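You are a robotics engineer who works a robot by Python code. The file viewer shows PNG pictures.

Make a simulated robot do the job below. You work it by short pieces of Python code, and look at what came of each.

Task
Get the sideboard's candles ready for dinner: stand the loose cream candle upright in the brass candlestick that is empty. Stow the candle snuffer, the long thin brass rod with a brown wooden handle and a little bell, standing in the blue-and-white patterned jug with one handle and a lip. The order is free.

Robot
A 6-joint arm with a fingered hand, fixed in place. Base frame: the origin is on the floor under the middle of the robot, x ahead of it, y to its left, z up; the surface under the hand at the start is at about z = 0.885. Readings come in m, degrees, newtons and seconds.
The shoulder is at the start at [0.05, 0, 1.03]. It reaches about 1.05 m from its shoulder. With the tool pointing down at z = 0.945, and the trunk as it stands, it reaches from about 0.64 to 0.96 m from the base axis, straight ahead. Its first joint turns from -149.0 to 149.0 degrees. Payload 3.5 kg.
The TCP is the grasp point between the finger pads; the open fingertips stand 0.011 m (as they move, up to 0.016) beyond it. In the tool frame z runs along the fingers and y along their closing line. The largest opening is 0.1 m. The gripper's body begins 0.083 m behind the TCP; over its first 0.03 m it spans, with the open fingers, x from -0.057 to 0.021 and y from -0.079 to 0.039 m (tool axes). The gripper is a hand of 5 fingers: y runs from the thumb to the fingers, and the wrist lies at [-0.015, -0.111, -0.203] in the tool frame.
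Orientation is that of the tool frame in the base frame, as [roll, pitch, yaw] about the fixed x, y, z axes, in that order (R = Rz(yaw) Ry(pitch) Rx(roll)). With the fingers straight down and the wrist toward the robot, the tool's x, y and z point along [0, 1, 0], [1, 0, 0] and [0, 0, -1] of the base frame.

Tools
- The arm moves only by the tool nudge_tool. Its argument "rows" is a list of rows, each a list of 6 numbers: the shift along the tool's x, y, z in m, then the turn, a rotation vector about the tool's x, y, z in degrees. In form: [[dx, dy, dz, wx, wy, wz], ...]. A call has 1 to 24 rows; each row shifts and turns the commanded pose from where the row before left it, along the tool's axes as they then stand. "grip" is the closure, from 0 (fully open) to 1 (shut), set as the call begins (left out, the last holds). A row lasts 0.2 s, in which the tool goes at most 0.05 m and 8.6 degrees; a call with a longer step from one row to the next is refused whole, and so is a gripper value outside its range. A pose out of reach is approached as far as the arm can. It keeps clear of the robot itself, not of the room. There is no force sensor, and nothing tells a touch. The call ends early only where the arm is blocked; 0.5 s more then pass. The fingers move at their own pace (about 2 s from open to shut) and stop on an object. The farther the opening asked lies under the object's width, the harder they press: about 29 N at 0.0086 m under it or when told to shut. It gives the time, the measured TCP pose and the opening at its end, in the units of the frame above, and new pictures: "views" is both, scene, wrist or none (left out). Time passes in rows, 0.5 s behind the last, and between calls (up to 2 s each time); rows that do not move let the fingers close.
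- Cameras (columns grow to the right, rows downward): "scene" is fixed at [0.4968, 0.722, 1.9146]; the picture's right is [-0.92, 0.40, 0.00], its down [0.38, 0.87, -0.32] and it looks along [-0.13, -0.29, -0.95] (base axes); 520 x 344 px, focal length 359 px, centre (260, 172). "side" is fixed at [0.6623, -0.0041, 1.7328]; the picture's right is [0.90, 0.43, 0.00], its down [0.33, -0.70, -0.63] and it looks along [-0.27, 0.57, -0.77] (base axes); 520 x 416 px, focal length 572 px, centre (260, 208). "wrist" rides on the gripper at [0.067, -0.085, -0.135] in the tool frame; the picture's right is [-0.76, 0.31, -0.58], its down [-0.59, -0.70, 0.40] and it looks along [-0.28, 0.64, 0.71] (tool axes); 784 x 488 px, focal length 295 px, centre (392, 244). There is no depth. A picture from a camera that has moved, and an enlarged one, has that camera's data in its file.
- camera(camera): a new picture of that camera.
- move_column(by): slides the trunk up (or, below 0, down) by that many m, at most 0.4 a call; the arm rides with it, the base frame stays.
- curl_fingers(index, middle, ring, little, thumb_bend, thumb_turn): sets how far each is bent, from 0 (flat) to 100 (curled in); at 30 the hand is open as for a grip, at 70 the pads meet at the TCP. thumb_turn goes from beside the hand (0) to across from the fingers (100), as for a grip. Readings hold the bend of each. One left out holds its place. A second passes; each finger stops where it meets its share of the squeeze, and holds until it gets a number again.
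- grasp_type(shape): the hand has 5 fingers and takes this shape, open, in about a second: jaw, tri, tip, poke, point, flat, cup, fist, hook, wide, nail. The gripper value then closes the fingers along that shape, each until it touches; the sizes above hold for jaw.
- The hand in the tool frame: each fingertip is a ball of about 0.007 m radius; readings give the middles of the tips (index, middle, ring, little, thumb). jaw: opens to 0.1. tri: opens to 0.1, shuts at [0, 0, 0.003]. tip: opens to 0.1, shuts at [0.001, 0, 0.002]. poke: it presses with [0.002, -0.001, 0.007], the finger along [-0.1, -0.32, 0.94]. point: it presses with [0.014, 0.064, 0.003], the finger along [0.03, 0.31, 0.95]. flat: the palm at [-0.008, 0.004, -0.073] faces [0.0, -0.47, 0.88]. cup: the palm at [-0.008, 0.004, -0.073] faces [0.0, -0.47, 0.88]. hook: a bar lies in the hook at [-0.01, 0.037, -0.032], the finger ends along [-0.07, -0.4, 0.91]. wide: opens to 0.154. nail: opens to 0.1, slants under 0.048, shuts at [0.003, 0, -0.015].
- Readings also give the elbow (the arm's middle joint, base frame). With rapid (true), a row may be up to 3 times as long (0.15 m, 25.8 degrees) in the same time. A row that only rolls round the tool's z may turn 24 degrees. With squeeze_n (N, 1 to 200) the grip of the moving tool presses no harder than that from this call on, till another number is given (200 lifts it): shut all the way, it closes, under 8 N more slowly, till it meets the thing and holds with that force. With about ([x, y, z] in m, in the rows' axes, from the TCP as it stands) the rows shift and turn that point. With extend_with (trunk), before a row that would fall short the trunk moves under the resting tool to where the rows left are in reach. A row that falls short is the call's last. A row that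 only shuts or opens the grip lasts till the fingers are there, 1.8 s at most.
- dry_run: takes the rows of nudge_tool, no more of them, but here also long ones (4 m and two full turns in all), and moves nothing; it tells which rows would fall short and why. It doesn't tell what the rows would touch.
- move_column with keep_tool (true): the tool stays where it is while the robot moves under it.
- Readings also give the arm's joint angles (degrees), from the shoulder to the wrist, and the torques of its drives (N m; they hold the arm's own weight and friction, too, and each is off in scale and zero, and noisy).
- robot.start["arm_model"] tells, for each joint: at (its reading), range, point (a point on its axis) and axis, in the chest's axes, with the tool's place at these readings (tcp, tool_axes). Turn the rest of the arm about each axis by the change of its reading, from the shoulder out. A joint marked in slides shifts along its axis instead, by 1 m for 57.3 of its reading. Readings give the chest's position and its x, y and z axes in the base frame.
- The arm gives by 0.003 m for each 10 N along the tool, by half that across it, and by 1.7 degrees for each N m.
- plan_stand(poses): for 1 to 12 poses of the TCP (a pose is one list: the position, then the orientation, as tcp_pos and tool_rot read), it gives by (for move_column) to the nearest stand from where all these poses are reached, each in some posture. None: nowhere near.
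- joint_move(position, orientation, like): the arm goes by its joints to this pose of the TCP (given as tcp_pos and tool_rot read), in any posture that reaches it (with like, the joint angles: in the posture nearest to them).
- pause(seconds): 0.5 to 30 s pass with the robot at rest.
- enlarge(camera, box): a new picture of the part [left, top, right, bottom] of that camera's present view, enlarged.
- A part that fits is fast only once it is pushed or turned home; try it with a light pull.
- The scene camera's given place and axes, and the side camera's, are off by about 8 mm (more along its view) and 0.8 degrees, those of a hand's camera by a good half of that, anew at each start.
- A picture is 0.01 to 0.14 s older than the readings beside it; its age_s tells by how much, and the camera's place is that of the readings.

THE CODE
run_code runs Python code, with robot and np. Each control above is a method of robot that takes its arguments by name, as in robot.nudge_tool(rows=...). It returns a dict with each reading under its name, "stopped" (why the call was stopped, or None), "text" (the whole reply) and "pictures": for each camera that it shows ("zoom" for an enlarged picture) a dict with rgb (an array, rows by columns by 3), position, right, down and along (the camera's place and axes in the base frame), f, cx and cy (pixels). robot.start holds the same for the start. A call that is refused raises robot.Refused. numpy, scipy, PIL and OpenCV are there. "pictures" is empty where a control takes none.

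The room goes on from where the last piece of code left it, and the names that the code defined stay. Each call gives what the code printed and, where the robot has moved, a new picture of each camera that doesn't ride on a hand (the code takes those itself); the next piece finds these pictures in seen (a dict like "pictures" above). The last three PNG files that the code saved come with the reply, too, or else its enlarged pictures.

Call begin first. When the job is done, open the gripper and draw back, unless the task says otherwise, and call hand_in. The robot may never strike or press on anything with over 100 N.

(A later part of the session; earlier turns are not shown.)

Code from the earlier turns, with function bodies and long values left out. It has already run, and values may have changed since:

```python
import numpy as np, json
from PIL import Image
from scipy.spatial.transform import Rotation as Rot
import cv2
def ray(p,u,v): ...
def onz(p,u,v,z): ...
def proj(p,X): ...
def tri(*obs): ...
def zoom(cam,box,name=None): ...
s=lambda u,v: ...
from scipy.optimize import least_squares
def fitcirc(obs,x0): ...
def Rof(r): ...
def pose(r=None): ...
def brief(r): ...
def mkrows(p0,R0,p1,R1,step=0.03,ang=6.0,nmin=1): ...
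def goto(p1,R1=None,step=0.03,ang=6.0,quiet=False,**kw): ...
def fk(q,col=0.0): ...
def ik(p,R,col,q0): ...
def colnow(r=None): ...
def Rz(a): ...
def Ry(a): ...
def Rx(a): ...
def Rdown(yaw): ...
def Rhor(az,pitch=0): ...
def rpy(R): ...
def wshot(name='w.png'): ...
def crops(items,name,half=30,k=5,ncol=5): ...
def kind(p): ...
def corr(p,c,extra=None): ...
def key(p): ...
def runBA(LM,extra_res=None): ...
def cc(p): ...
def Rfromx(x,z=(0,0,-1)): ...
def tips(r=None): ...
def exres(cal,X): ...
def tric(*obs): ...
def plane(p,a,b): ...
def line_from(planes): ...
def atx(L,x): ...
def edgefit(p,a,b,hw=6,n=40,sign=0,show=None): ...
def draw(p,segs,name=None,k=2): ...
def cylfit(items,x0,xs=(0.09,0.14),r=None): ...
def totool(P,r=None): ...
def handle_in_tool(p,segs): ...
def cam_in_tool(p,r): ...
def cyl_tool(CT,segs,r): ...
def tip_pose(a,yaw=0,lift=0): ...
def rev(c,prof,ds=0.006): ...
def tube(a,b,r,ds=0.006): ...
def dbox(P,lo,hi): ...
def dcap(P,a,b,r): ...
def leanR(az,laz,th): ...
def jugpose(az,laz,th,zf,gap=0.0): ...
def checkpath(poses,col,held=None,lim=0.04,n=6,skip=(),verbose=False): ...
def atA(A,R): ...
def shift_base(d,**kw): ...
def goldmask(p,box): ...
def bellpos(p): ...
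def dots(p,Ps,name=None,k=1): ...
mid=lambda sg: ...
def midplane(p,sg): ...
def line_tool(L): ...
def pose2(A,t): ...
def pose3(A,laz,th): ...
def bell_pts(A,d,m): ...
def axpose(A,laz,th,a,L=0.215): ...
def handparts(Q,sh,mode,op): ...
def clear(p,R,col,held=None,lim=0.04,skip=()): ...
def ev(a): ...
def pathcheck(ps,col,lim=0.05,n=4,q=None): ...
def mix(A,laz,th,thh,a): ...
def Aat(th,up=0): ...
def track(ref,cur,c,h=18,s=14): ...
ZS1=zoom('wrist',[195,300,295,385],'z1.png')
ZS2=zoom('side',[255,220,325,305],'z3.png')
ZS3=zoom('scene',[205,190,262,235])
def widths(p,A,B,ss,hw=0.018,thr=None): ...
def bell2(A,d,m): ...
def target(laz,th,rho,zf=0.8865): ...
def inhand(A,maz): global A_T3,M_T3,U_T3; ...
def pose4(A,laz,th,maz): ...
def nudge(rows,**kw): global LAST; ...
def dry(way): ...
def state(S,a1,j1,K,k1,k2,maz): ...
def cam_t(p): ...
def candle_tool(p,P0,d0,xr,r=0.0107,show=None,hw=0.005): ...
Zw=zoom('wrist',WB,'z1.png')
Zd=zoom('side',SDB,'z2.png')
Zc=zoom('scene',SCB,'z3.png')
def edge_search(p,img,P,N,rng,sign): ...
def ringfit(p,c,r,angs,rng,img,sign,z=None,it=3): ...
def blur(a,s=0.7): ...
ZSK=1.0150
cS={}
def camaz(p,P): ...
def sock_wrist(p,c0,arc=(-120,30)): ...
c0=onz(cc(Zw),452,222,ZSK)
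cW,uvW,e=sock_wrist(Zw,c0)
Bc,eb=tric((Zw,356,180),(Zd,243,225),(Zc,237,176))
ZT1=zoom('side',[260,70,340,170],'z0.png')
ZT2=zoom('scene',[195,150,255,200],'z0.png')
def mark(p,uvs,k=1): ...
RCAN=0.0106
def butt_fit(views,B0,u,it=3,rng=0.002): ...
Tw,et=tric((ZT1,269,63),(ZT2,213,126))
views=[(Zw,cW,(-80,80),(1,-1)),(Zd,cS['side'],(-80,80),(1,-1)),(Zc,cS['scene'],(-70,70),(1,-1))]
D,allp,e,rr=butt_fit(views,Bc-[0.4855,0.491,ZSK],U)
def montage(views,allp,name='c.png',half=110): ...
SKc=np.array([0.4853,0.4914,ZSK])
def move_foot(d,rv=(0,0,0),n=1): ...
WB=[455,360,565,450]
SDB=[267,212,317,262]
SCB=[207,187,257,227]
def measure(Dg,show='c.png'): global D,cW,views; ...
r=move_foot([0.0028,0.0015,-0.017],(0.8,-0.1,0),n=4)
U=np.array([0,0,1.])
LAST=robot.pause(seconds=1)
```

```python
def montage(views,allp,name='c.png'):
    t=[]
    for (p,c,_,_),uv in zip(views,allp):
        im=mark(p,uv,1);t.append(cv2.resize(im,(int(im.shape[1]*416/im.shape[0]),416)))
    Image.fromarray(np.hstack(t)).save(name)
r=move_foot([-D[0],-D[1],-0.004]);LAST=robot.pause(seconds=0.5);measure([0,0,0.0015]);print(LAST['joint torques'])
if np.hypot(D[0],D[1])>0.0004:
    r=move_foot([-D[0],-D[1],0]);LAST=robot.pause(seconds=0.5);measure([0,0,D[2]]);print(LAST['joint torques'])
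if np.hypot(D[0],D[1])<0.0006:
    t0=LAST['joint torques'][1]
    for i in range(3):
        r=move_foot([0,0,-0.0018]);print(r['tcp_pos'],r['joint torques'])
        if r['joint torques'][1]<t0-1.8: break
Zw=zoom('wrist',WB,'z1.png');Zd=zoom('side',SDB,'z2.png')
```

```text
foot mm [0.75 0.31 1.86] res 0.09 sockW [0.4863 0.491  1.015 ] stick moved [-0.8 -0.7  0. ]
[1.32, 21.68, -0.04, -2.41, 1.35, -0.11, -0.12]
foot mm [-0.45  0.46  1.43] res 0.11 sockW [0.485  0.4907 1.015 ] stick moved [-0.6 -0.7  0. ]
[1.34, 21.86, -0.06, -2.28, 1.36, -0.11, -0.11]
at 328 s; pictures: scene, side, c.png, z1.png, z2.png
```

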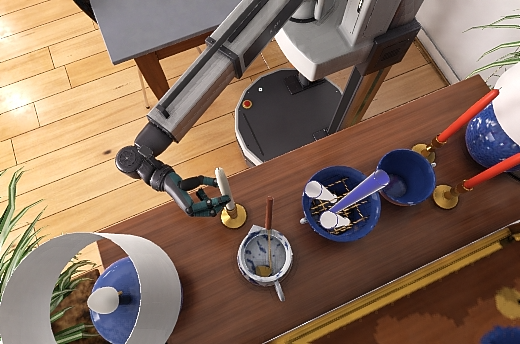

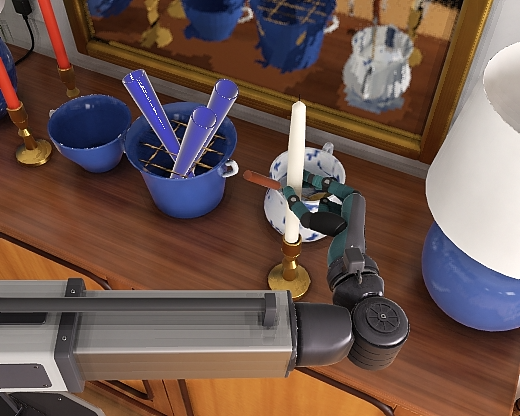

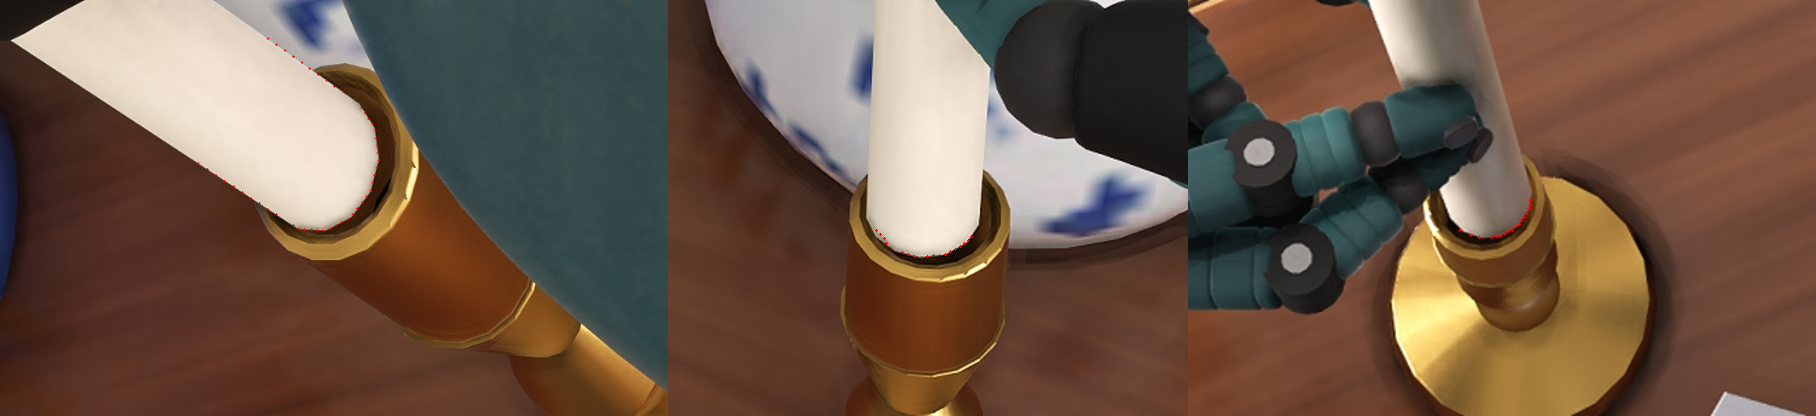

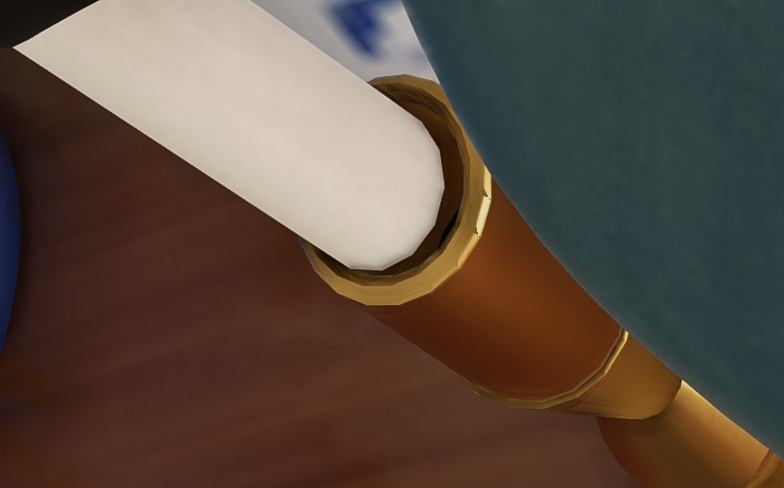

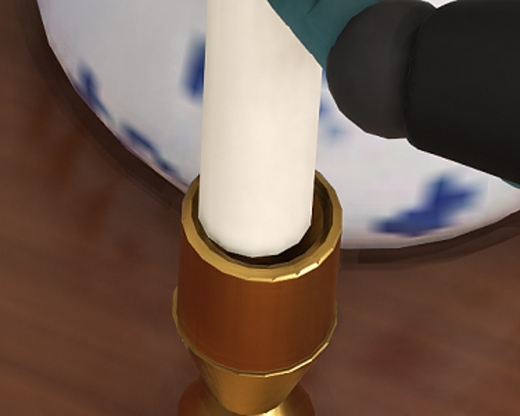

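```python
Zc=zoom('scene',SCB)
def ring(c,r,n=48): return np.array([c+ev(a)*r for a in np.linspace(0,360,n,endpoint=False)])
def over(p,c,k,D_):
    im=cv2.resize(p['rgb'],None,fx=k,fy=k,interpolation=cv2.INTER_CUBIC)
    for P,col in ((ring(c,0.0116),(0,255,0)),(ring(c-[0,0,0.0008],0.01515),(0,255,255)),(ring(c+D_,RCAN),(255,0,0))):
        for u in proj(cc(p),P): cv2.circle(im,(int(round((u[0]+.5)*k-.5)),int(round((u[1]+.5)*k-.5))),1,col,-1)
    x,y=(proj(cc(p),c)*k).astype(int);return im[y-280:y+280,x-280:x+280]
Image.fromarray(np.hstack([over(Zw,cW,2,D),over(Zd,cS['side'],3,D),over(Zc,cS['scene'],4,D)])).save('c.png')
Image.fromarray(np.hstack([over(ZS2,cS['side'],3,D)[:,:],over(ZS3,cS['scene'],4,D)][:1])).save('c2.png') if False else None
print(ZS2['f'],ZS2['cx'],ZS2['cy'],Zd['f'],Zd['cx'],Zd['cy'],proj(cc(Zd),cS['side']),proj(cc(ZS2),cS['side']))
```

```text
2796.9 113.2 -58.7 4754.7 -6.2 -33.3 [261.4497 215.6688] [270.642   87.7532]
at 328 s; pictures: c.png
```

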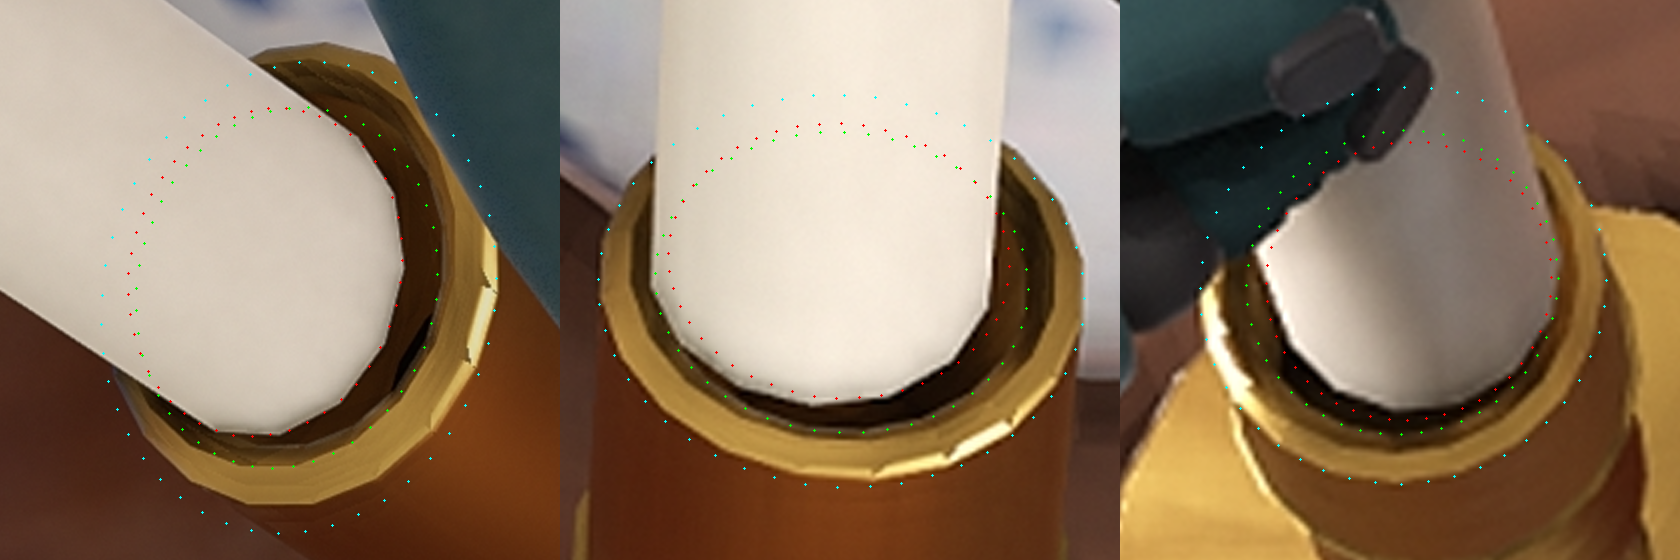

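```python
def sock_wrist(p,c0):
    a=camaz(p,c0);img=blur(p['rgb'][...,1],1.2)
    return ringfit(p,c0,0.0116+0.0033,a+np.r_[np.arange(-85,15,5)],0.002,img,-1,it=4)
def outer(p,c0,arc): return ringfit(p,c0,0.0149,camaz(p,c0)+np.arange(arc[0],arc[1],5),0.001,blur(p['rgb'][...,1],0.8),-1,it=3)
print(outer(Zd,cS['side'],(-70,71))[0]-cS['side'])
cW2,uv,e=sock_wrist(Zw,cW+[0.0007,0.001,0]);print(cW2-cW,e)
cW=cW2
views=[(Zw,cW,(-80,80),(1,-1)),(Zd,cS['side'],(-80,80),()),(Zc,cS['scene'],(-70,70),())]
D,allp,e,rr=butt_fit(views,[-0.001,-0.0005,0.0015],U,rng=0.0015,it=4);print(D*1000,e,rr)
print(butt_fit(views[1:],D,U,rng=0.001)[0]*1000)
Image.fromarray(np.hstack([over(Zw,cW,2,D),over(Zd,cS['side'],3,D),over(Zc,cS['scene'],4,D)])).save('c.png')
```

```text
[ 0.0002 -0.0001  0.    ]
[0.001  0.0008 0.    ] 0.09815870866260612
[-1.4518 -0.2421  1.2926] 0.08580182320368744 0.010613057448457643
[-1.3471 -0.1518  1.1319]
at 328 s; pictures: c.png
```

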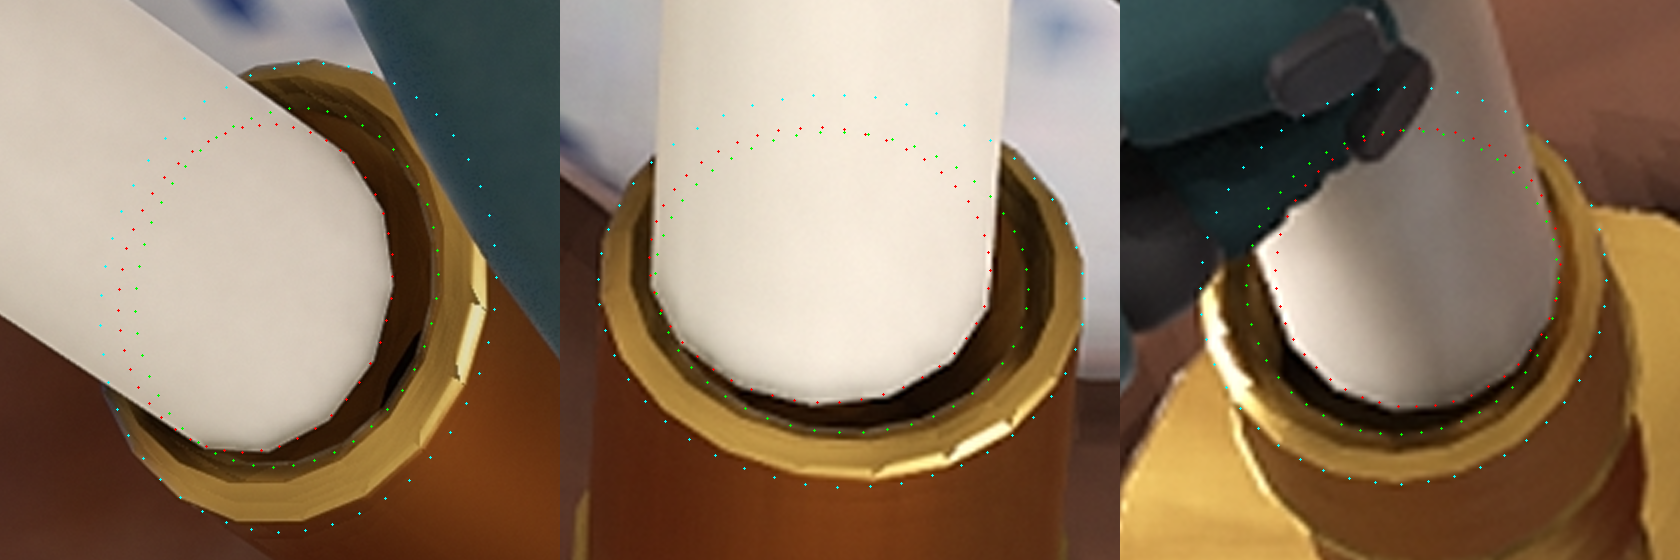

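```python
def measure(Dg):
    global cW,D,views,Zw,Zd,Zc
    Zw=zoom('wrist',WB);Zd=zoom('side',SDB);Zc=zoom('scene',SCB)
    cW,uvW,e1=sock_wrist(Zw,cW)
    views=[(Zw,cW,(-80,80),(1,-1)),(Zd,cS['side'],(-80,80),()),(Zc,cS['scene'],(-70,70),())]
    D,allp,e,rr=butt_fit(views,Dg,U,rng=0.0015,it=4)
    print('foot mm',(D*1000).round(2),'res',round(e,2),'fixed cams only',(butt_fit(views[1:],D,U,rng=0.001)[0]*1000).round(2))
    Image.fromarray(np.hstack([over(Zw,cW,2,D),over(Zd,cS['side'],3,D),over(Zc,cS['scene'],4,D)])).save('c.png');return D
for k in range(3):
    r=move_foot([-D[0]*0.85,-D[1]*0.85,0]);LAST=robot.pause(seconds=0.5);measure([0,0,D[2]])
    if np.hypot(D[0],D[1])<0.0005: break
if np.hypot(D[0],D[1])<0.0007:
    t0=LAST['joint torques'][1];print(t0)
    for i in range(4):
        r=move_foot([0,0,-0.0018]);print(r['tcp_pos'],r['joint torques'])
        if r['joint torques'][1]<t0-2.0: break
Zw=zoom('wrist',WB,'z1.png');Zd=zoom('side',SDB,'z2.png')
```

```text
foot mm [-0.22 -0.15  1.84] res 0.07 fixed cams only [-0.18 -0.13  1.81]
21.51
[0.489, 0.4905, 1.1397] [1.29, 21.17, -0.06, -2.6, 1.32, -0.12, -0.14]
[0.4895, 0.4886, 1.138] [1.54, 18.31, -0.07, -2.7, 0.43, -0.14, -0.31]
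at 330 s; pictures: scene, side, c.png, z1.png, z2.png
```

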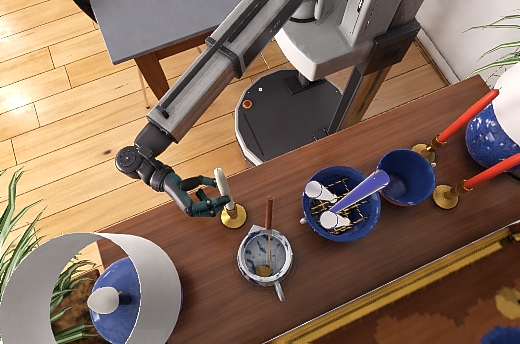

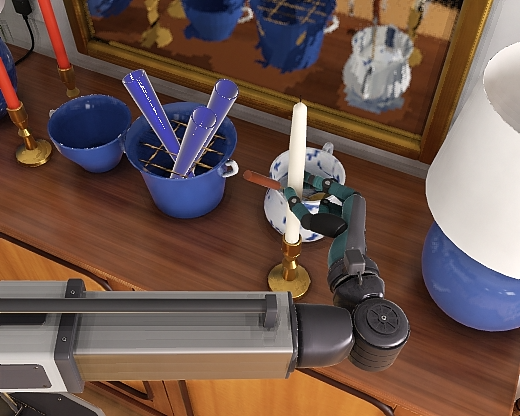

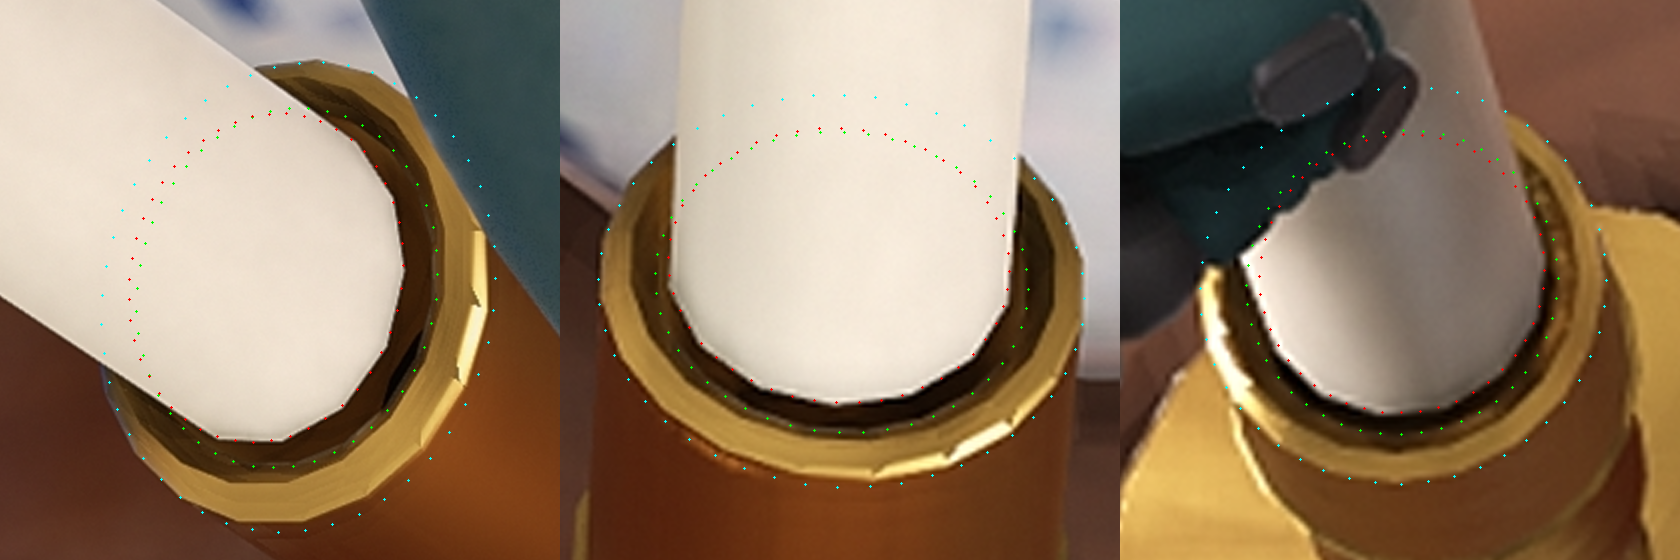

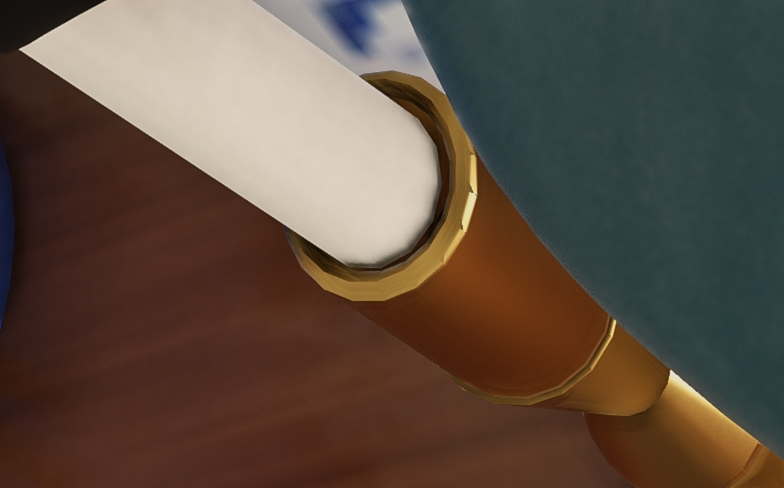

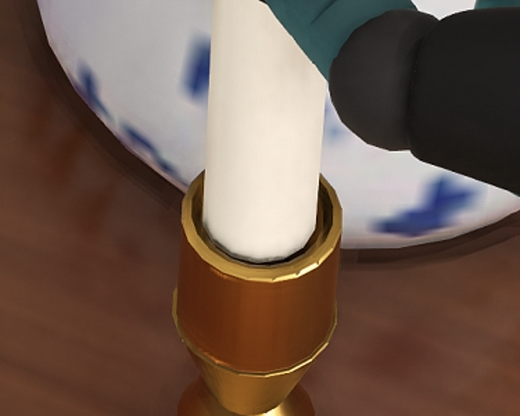

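```python
measure([0,0,0.0]);print(LAST['fingertips'],LAST['opening'])
ZT1=zoom('side',[260,80,340,160],'z1.png');ZT2=zoom('scene',[195,150,255,200],'z2.png')
```

```text
foot mm [-0.47 -0.38  0.44] res 0.13 fixed cams only [-0.32 -0.34  0.47]
[[0.0085, 0.0143, 0.0036], [-0.0092, 0.0129, 0.0042], [-0.0225, -0.0199, -0.0549], [-0.0323, -0.0168, -0.0632], [0.0006, -0.0162, 0.0035]] 0.0146
at 330 s; pictures: c.png, z1.png, z2.png
```

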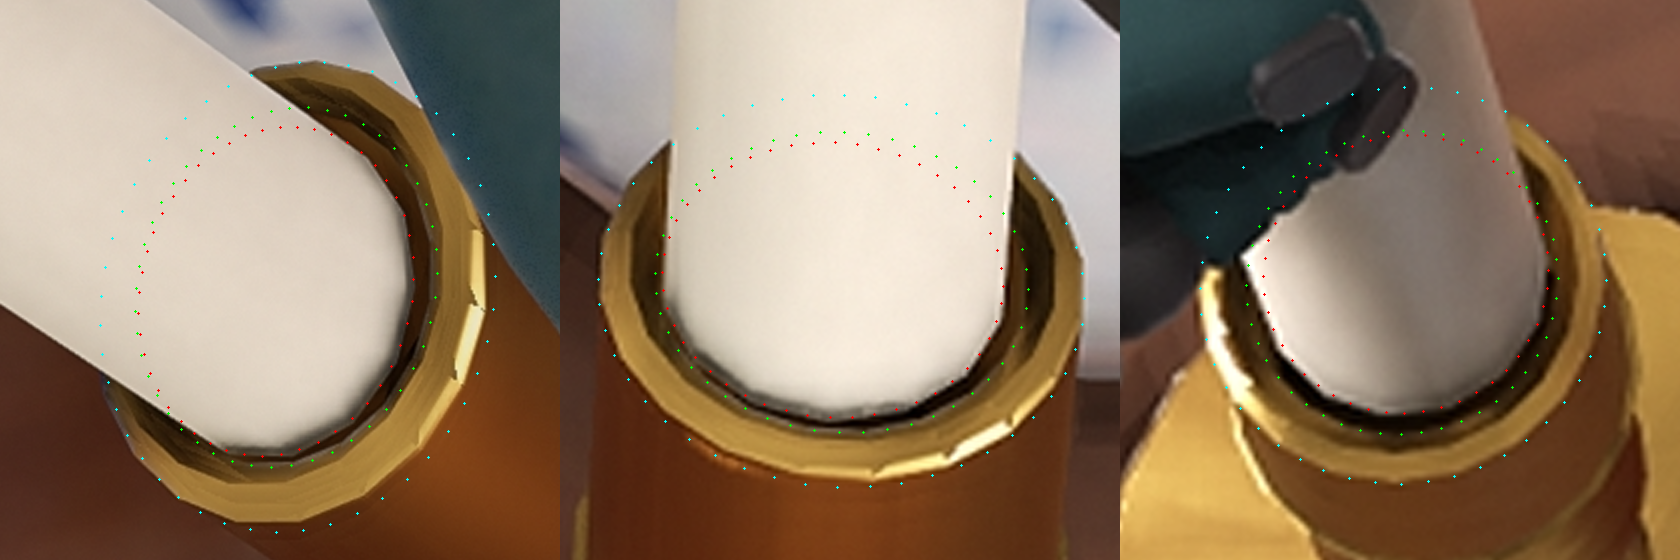

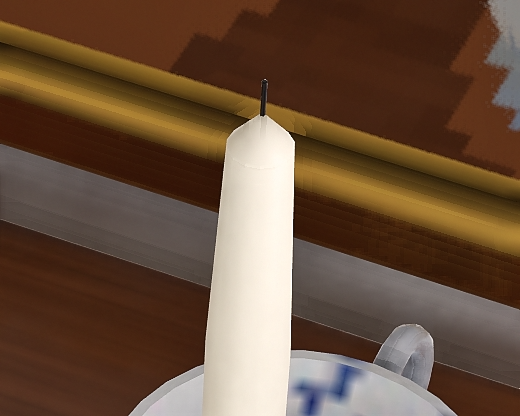

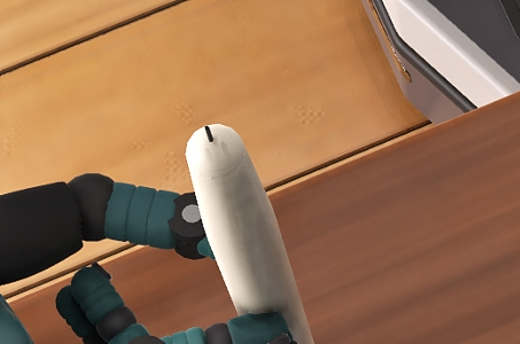

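```python
Tw,et=tric((ZT1,263,116),(ZT2,211,141));print(Tw,et,np.degrees((Tw-SKc-D)[:2]/0.272))
def attempt(aim=(0.0002,0.00015),tol=0.0003):
    global LAST
    for k in range(5):
        err=np.array(aim)-D[:2]
        if k and np.linalg.norm(err)<tol and D[2]>0.0005: break
        r=move_foot([err[0]*0.85,err[1]*0.85,0.0011-D[2] if k else 0.0]);LAST=robot.pause(seconds=0.5);measure([aim[0],aim[1],max(D[2],0.001)])
    t0=LAST['joint torques'][1];t5=LAST['joint torques'][4];print(t0,t5)
    for i in range(5):
        r=move_foot([0,0,-0.0011]);print(r['tcp_pos'],r['joint torques'])
        if r['joint torques'][4]<t5-0.45: return False
    return True
r=move_foot([0,0,0.0022]);LAST=robot.pause(seconds=0.5);measure([-0.0004,-0.0003,0.001]);print(LAST['joint torques'])
ok=attempt();print(ok)
if not ok: measure([0,0,0.0003])
Zw=zoom('wrist',WB,'z1.png');Zd=zoom('side',SDB,'z2.png')
```

```text
[0.4841 0.4895 1.2877] [0.0005, 0.0005] [-0.1533 -0.3199]
foot mm [-0.07 -1.79  1.15] res 0.11 fixed cams only [ 0.12 -1.79  1.06]
[1.27, 21.89, 0.0, -3.36, 1.35, -0.12, -0.11]
foot mm [ 0.48 -0.54  0.74] res 0.07 fixed cams only [ 0.5  -0.56  0.74]
foot mm [0.12 1.88 0.89] res 0.06 fixed cams only [0.17 1.91 0.8 ]
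foot mm [0.32 0.22 0.75] res 0.06 fixed cams only [0.35 0.24 0.68]
21.59 1.36
[0.4901, 0.4911, 1.1385] [1.48, 21.09, -0.08, -3.14, 1.32, -0.12, -0.16]
[0.4897, 0.4908, 1.138] [1.47, 18.71, 0.03, -2.31, 0.59, -0.04, -0.28]
False
foot mm [0.26 0.19 1.34] res 0.12 fixed cams only [0.46 0.31 1.14]
at 335 s; pictures: scene, side, c.png, z1.png, z2.png
```

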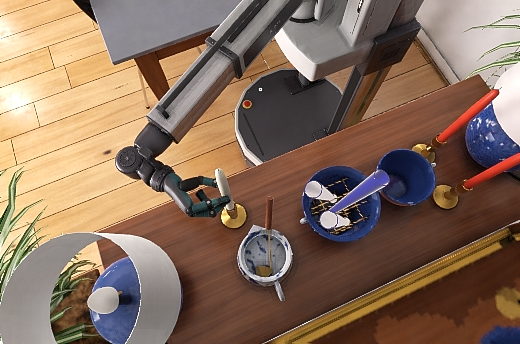

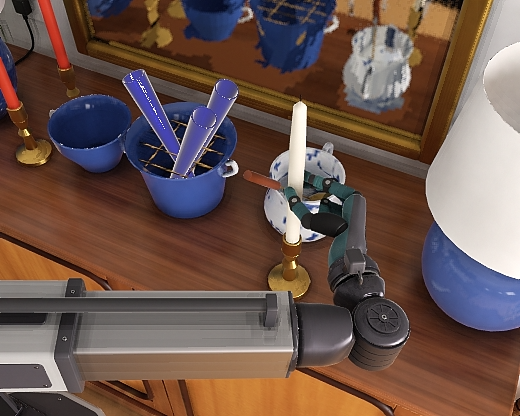

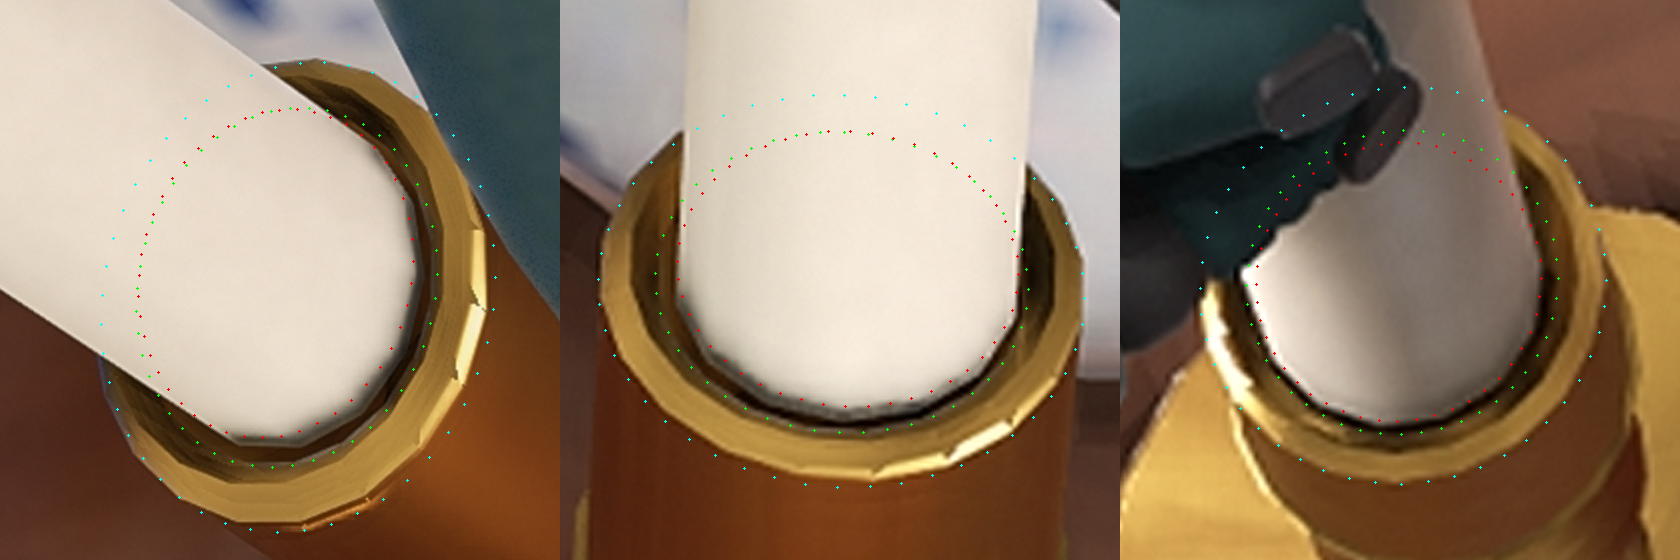

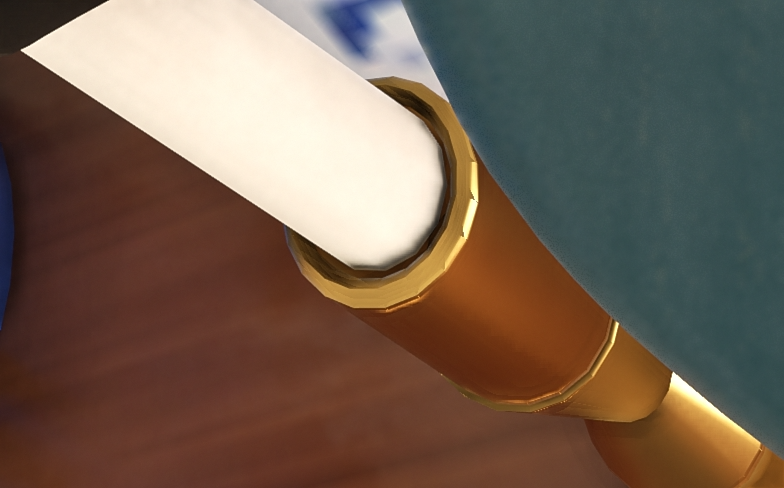

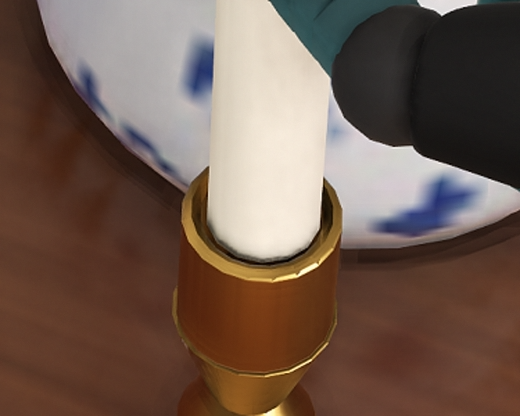

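```python
def bright(p,c,h,k,g=0.45):
    u=proj(cc(p),c).astype(int);im=p['rgb'][u[1]-h:u[1]+h,u[0]-h:u[0]+h]
    return cv2.resize(np.clip((im/255.)**g*300,0,255).astype(np.uint8),(k,k),interpolation=cv2.INTER_CUBIC)
Image.fromarray(np.hstack([bright(ZS1,[0.4878,0.4901,1.0142],95,700),bright(ZS2,cS['side'],55,700)])).save('c.png')
Image.fromarray(np.hstack([bright(Zw,cW,130,700,0.6),bright(Zd,cS['side'],95,700,0.6)])).save('c2.png')
```

```text
at 335 s; pictures: c.png, c2.png
```

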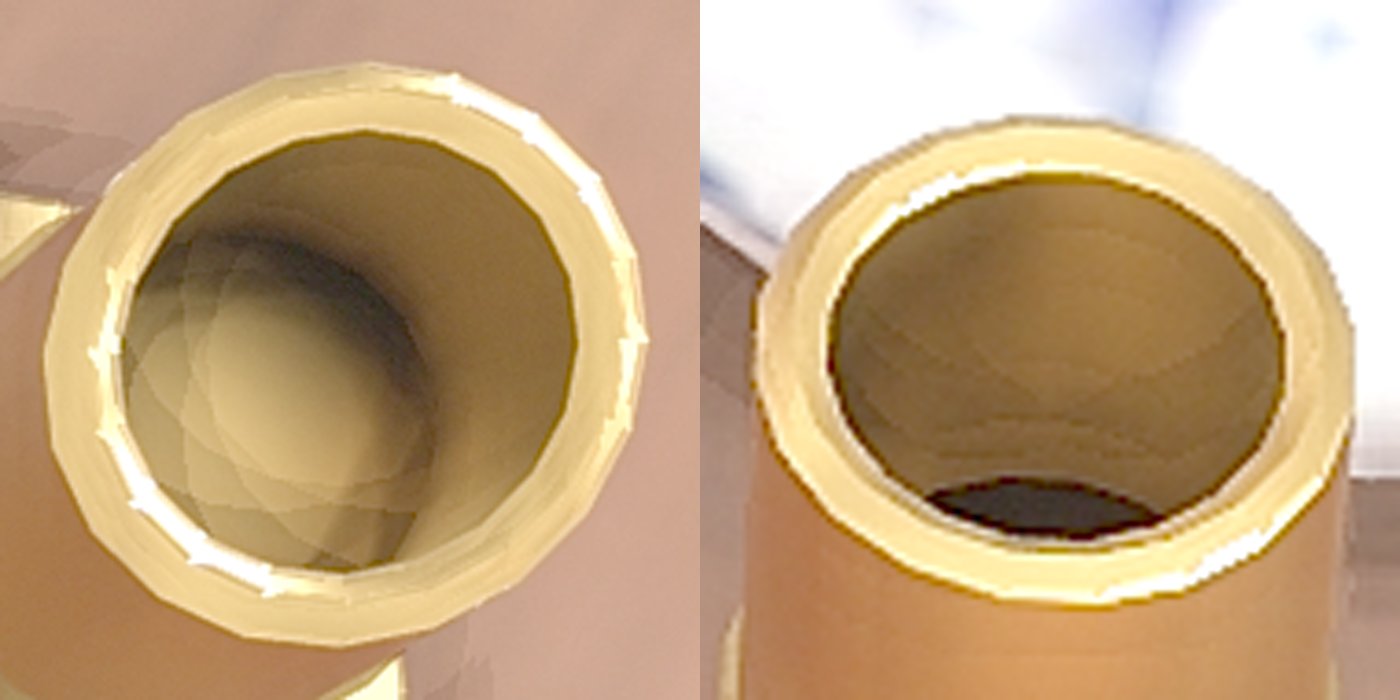

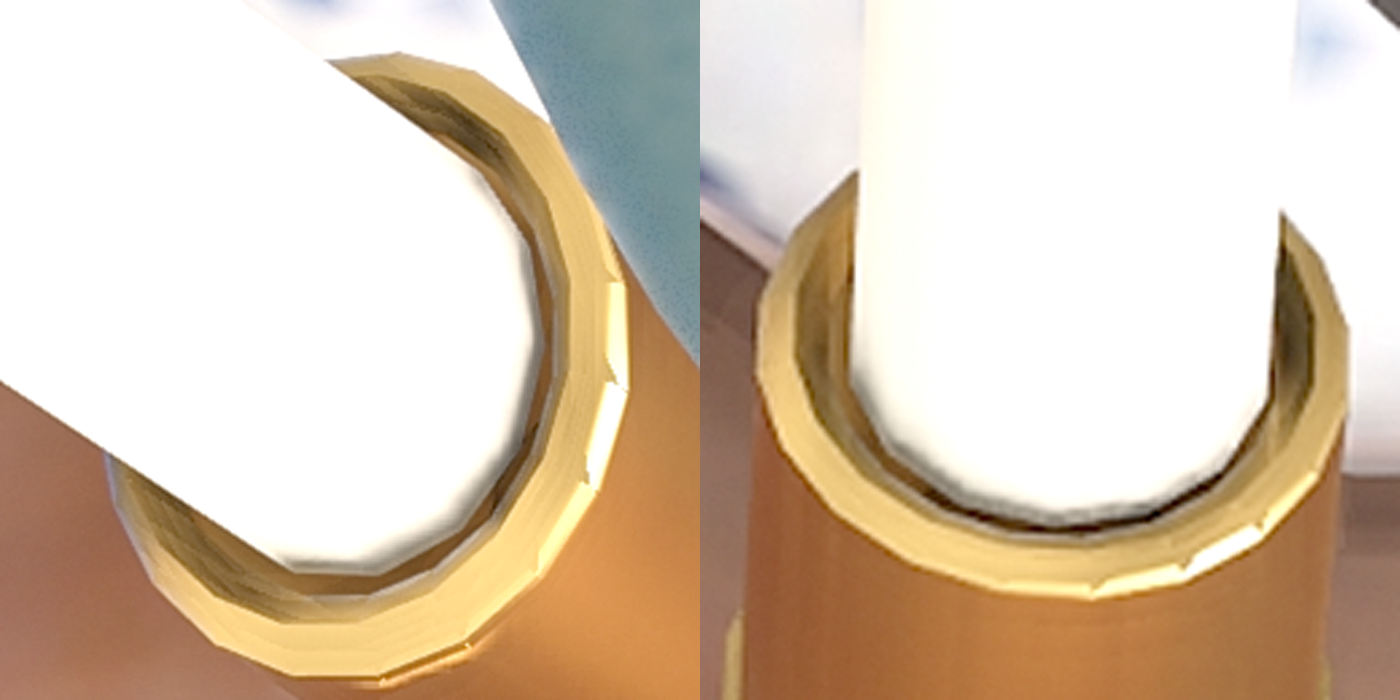

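```python
def attempt(aim=(0,0),tol=0.00025,h=0.0010):
    global LAST
    for k in range(7):
        err=np.array(aim)-D[:2]
        if np.linalg.norm(err)<tol and D[2]>0.0003: break
        r=move_foot([err[0]*0.7,err[1]*0.7,(h-D[2])*0.7]);LAST=robot.pause(seconds=0.5);measure([aim[0],aim[1],h])
    else: return None
    t5=LAST['joint torques'][4]
    for i in range(4):
        r=move_foot([0,0,-0.0017 if i==0 else -0.0011]);print(r['tcp_pos'],r['joint torques'])
        if r['joint torques'][4]<t5-0.45: return False
    return True
for n in range(3):
    r=move_foot([-0.0003*(n==0),-0.0002*(n==0),0.0024]);LAST=robot.pause(seconds=0.5);measure([0,0,0.001])
    ok=attempt();print('attempt',n,ok)
    if ok is not False: break
    measure([0,0,0.0002])
Zw=zoom('wrist',WB,'z1.png');Zd=zoom('side',SDB,'z2.png');print(LAST['fingertips'])
```

```text
foot mm [ 0.42 -0.43  0.89] res 0.07 fixed cams only [ 0.46 -0.37  0.77]
foot mm [ 0.43 -0.47  0.99] res 0.08 fixed cams only [ 0.45 -0.37  0.78]
foot mm [-0.19  0.68  1.38] res 0.06 fixed cams only [-0.15  0.7   1.29]
foot mm [-2.17 -1.96  0.83] res 0.11 fixed cams only [-2.16 -1.97  0.86]
foot mm [-0.82 -0.38  0.84] res 0.08 fixed cams only [-0.83 -0.37  0.78]
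foot mm [0.68 0.67 0.58] res 0.09 fixed cams only [0.75 0.67 0.6 ]
foot mm [-0.11  0.42  0.84] res 0.09 fixed cams only [-0.08  0.41  0.88]
foot mm [2.16 1.87 1.38] res 0.09 fixed cams only [2.29 2.   1.4 ]
attempt 0 None
[[0.0095, 0.0126, 0.0036], [-0.0092, 0.0129, 0.0042], [-0.0225, -0.0199, -0.0549], [-0.0323, -0.0168, -0.0632], [-0.0011, -0.017, 0.0032]]
at 342 s; pictures: scene, side, c.png, z1.png, z2.png
```

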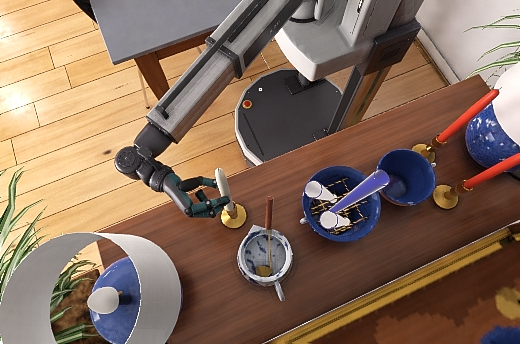

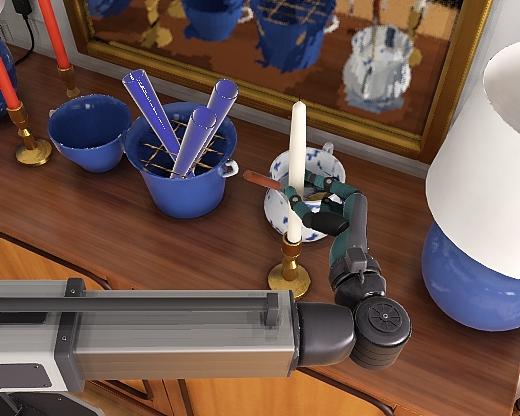

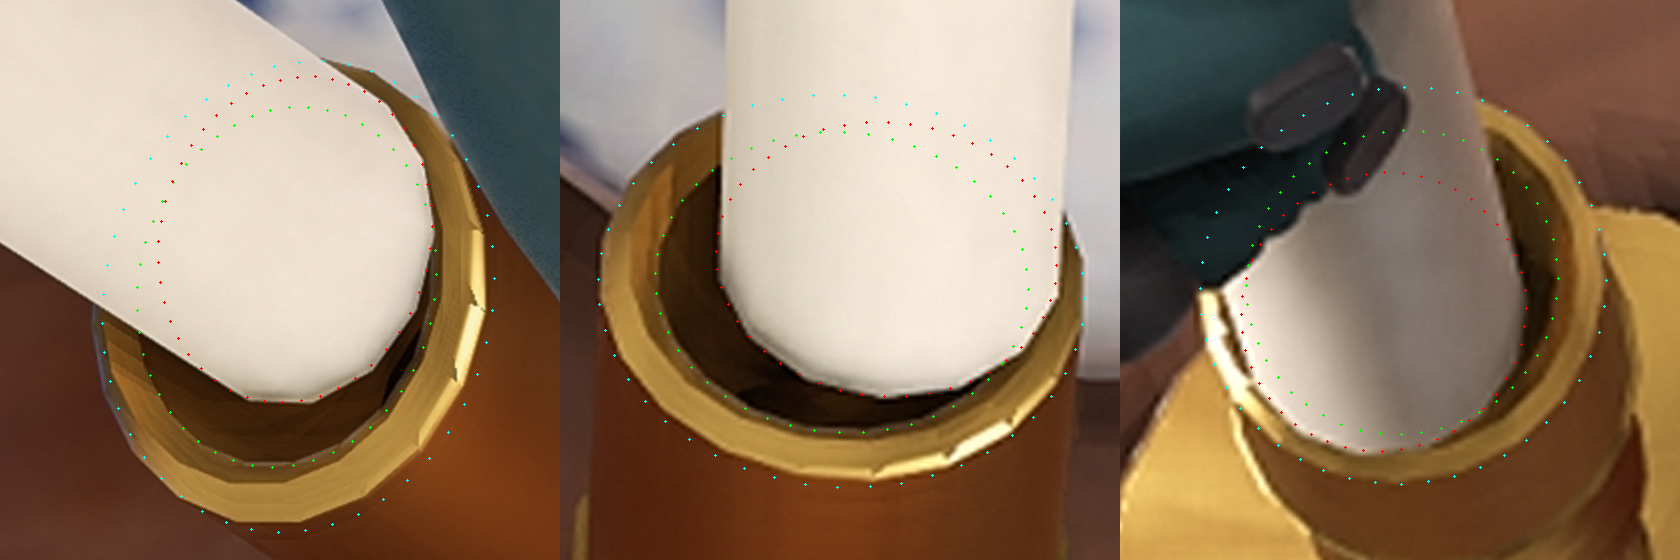

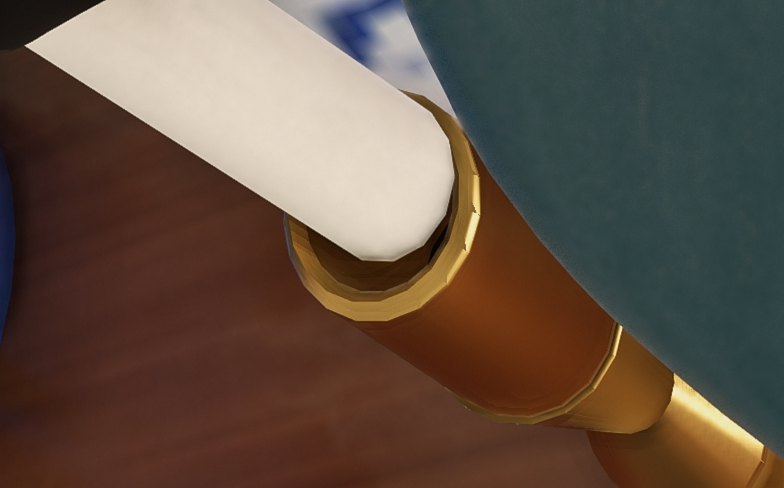

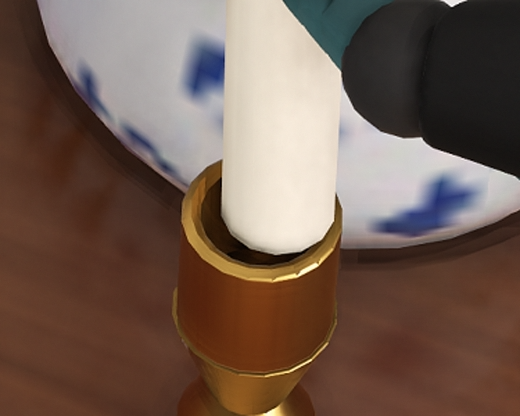

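```python
tdir=ev(222);tax=np.array([-tdir[1],tdir[0],0]);ALPHA=9.0
r=move_foot([0,0,0.004]);D=D+[0,0,0.004]
r=move_foot([0,0,0],tax*ALPHA,n=5);brief(r)
U=Rot.from_rotvec(tax*np.radians(ALPHA)).as_matrix()@np.array([0,0,1.])
LAST=robot.pause(seconds=0.5);measure(D);measure(D)
def tl(D): return (np.array([D@tdir,D@tax,D[2]])*1000).round(2)
print(tl(D))
tgt=-tdir*0.0025+[0,0,0.003]
r=move_foot(tgt-D);LAST=robot.pause(seconds=0.5);measure(tgt);print(tl(D))
Zw=zoom('wrist',WB,'z1.png');Zd=zoom('side',SDB,'z2.png')
```

```text
t 343.9 pos [0.4767, 0.478, 1.1419] rot [119.5, -80.7, -134.4] open 0.0136 q [-28.2, 85.4, 0.0, 11.4, 90.5, -100.2, -13.7] trunk [-0.678, 0.032] stopped None
foot mm [2.3 2.8 5.3] res 0.09 fixed cams only [2.34 2.82 5.29]
foot mm [2.27 2.77 5.36] res 0.08 fixed cams only [2.33 2.83 5.24]
[-3.54 -0.54  5.36]
foot mm [2.02 2.62 2.63] res 0.09 fixed cams only [2.16 2.67 2.7 ]
[-3.25 -0.6   2.63]
at 345 s; pictures: scene, side, c.png, z1.png, z2.png
```

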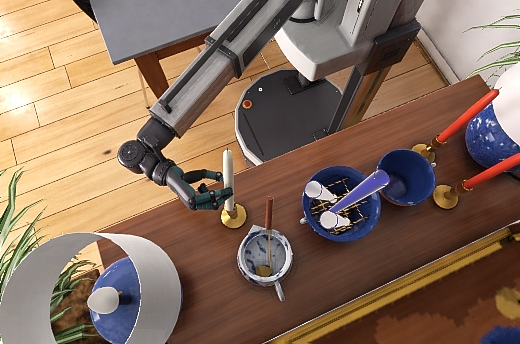

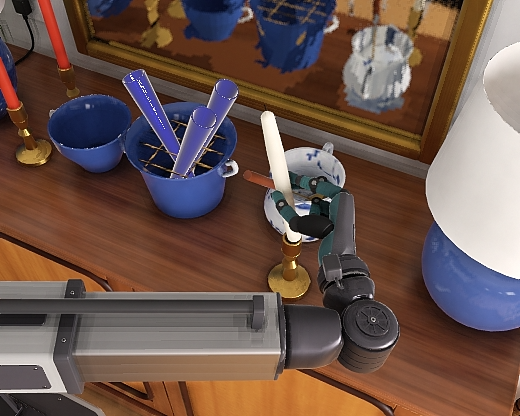

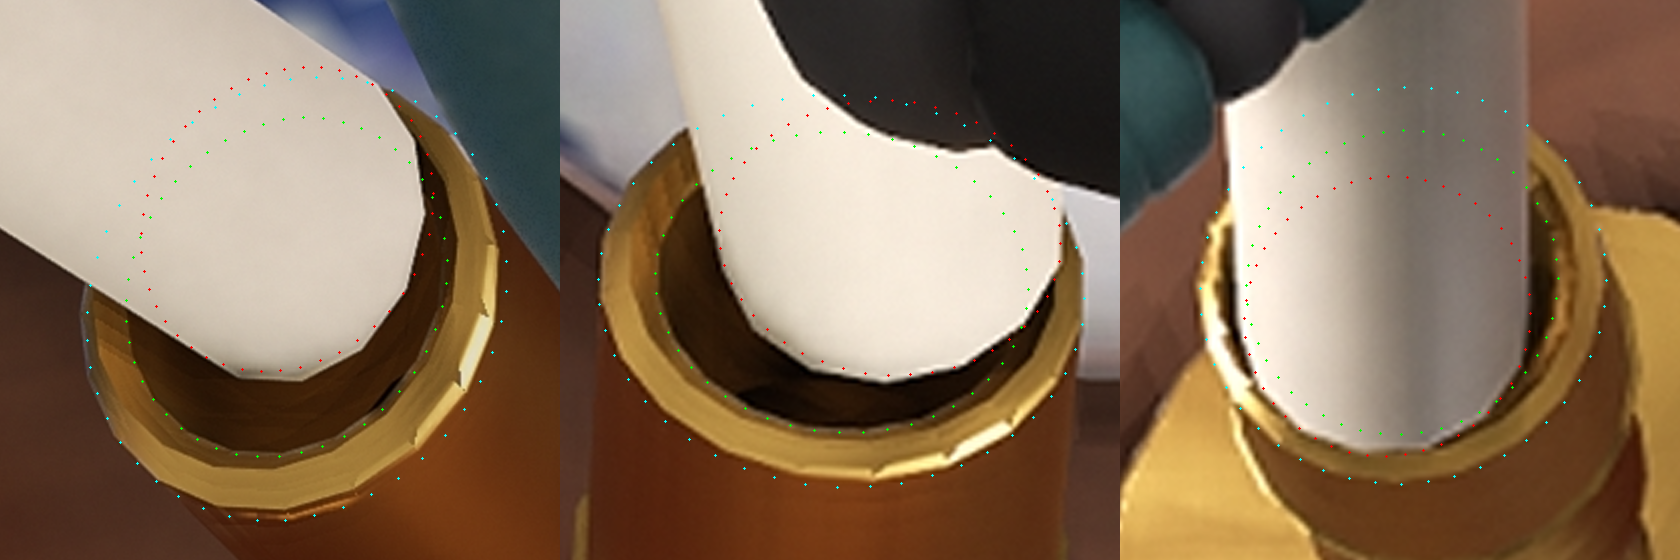

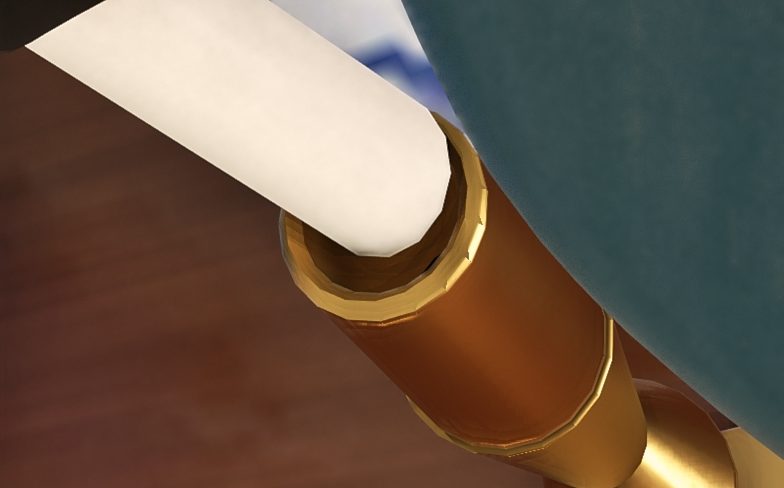

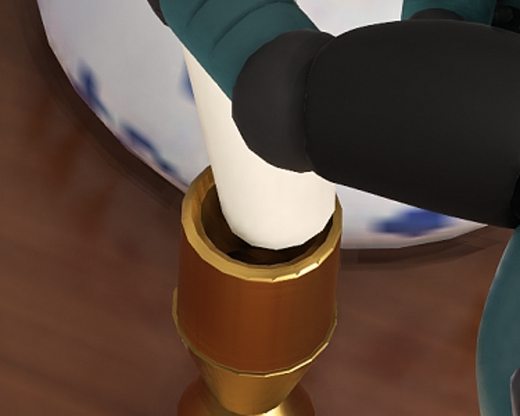

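```python
tgt=-tdir*0.0028+[0,0,0.0005]
r=move_foot(tgt-D);LAST=robot.pause(seconds=0.5);measure(tgt);print(tl(D),LAST['joint torques'])
for i in range(4):
    lat=-(D@tax)*0.5*tax
    r=move_foot(tdir*0.0012+lat+[0,0,-0.00015]);measure(D+tdir*0.0006);print(tl(D),LAST['joint torques'])
Zw=zoom('wrist',WB,'z1.png');Zd=zoom('side',SDB,'z2.png')
```

```text
foot mm [1.25 0.16 1.25] res 0.1 fixed cams only [1.4  0.23 1.38]
[-1.04  0.71  1.25] [1.61, 19.86, 0.03, -2.38, 0.94, -0.02, -0.17]
foot mm [1.15 0.1  1.25] res 0.15 fixed cams only [1.33 0.21 1.34]
[-0.92  0.69  1.25] [1.54, 18.88, -0.12, -2.48, 0.82, -0.03, -0.22]
foot mm [1.1  0.1  1.25] res 0.12 fixed cams only [1.28 0.19 1.45]
[-0.89  0.66  1.25] [1.35, 19.22, -0.09, -1.94, 0.89, -0.05, -0.19]
foot mm [1.11 0.11 1.26] res 0.12 fixed cams only [1.2  0.14 1.41]
[-0.89  0.66  1.26] [1.2, 18.85, -0.03, -2.56, 0.83, -0.03, -0.21]
foot mm [1.01 0.1  1.37] res 0.12 fixed cams only [1.15 0.13 1.48]
[-0.82  0.6   1.37] [1.67, 18.98, 0.01, -2.04, 0.84, -0.08, -0.2]
at 349 s; pictures: scene, side, c.png, z1.png, z2.png
```

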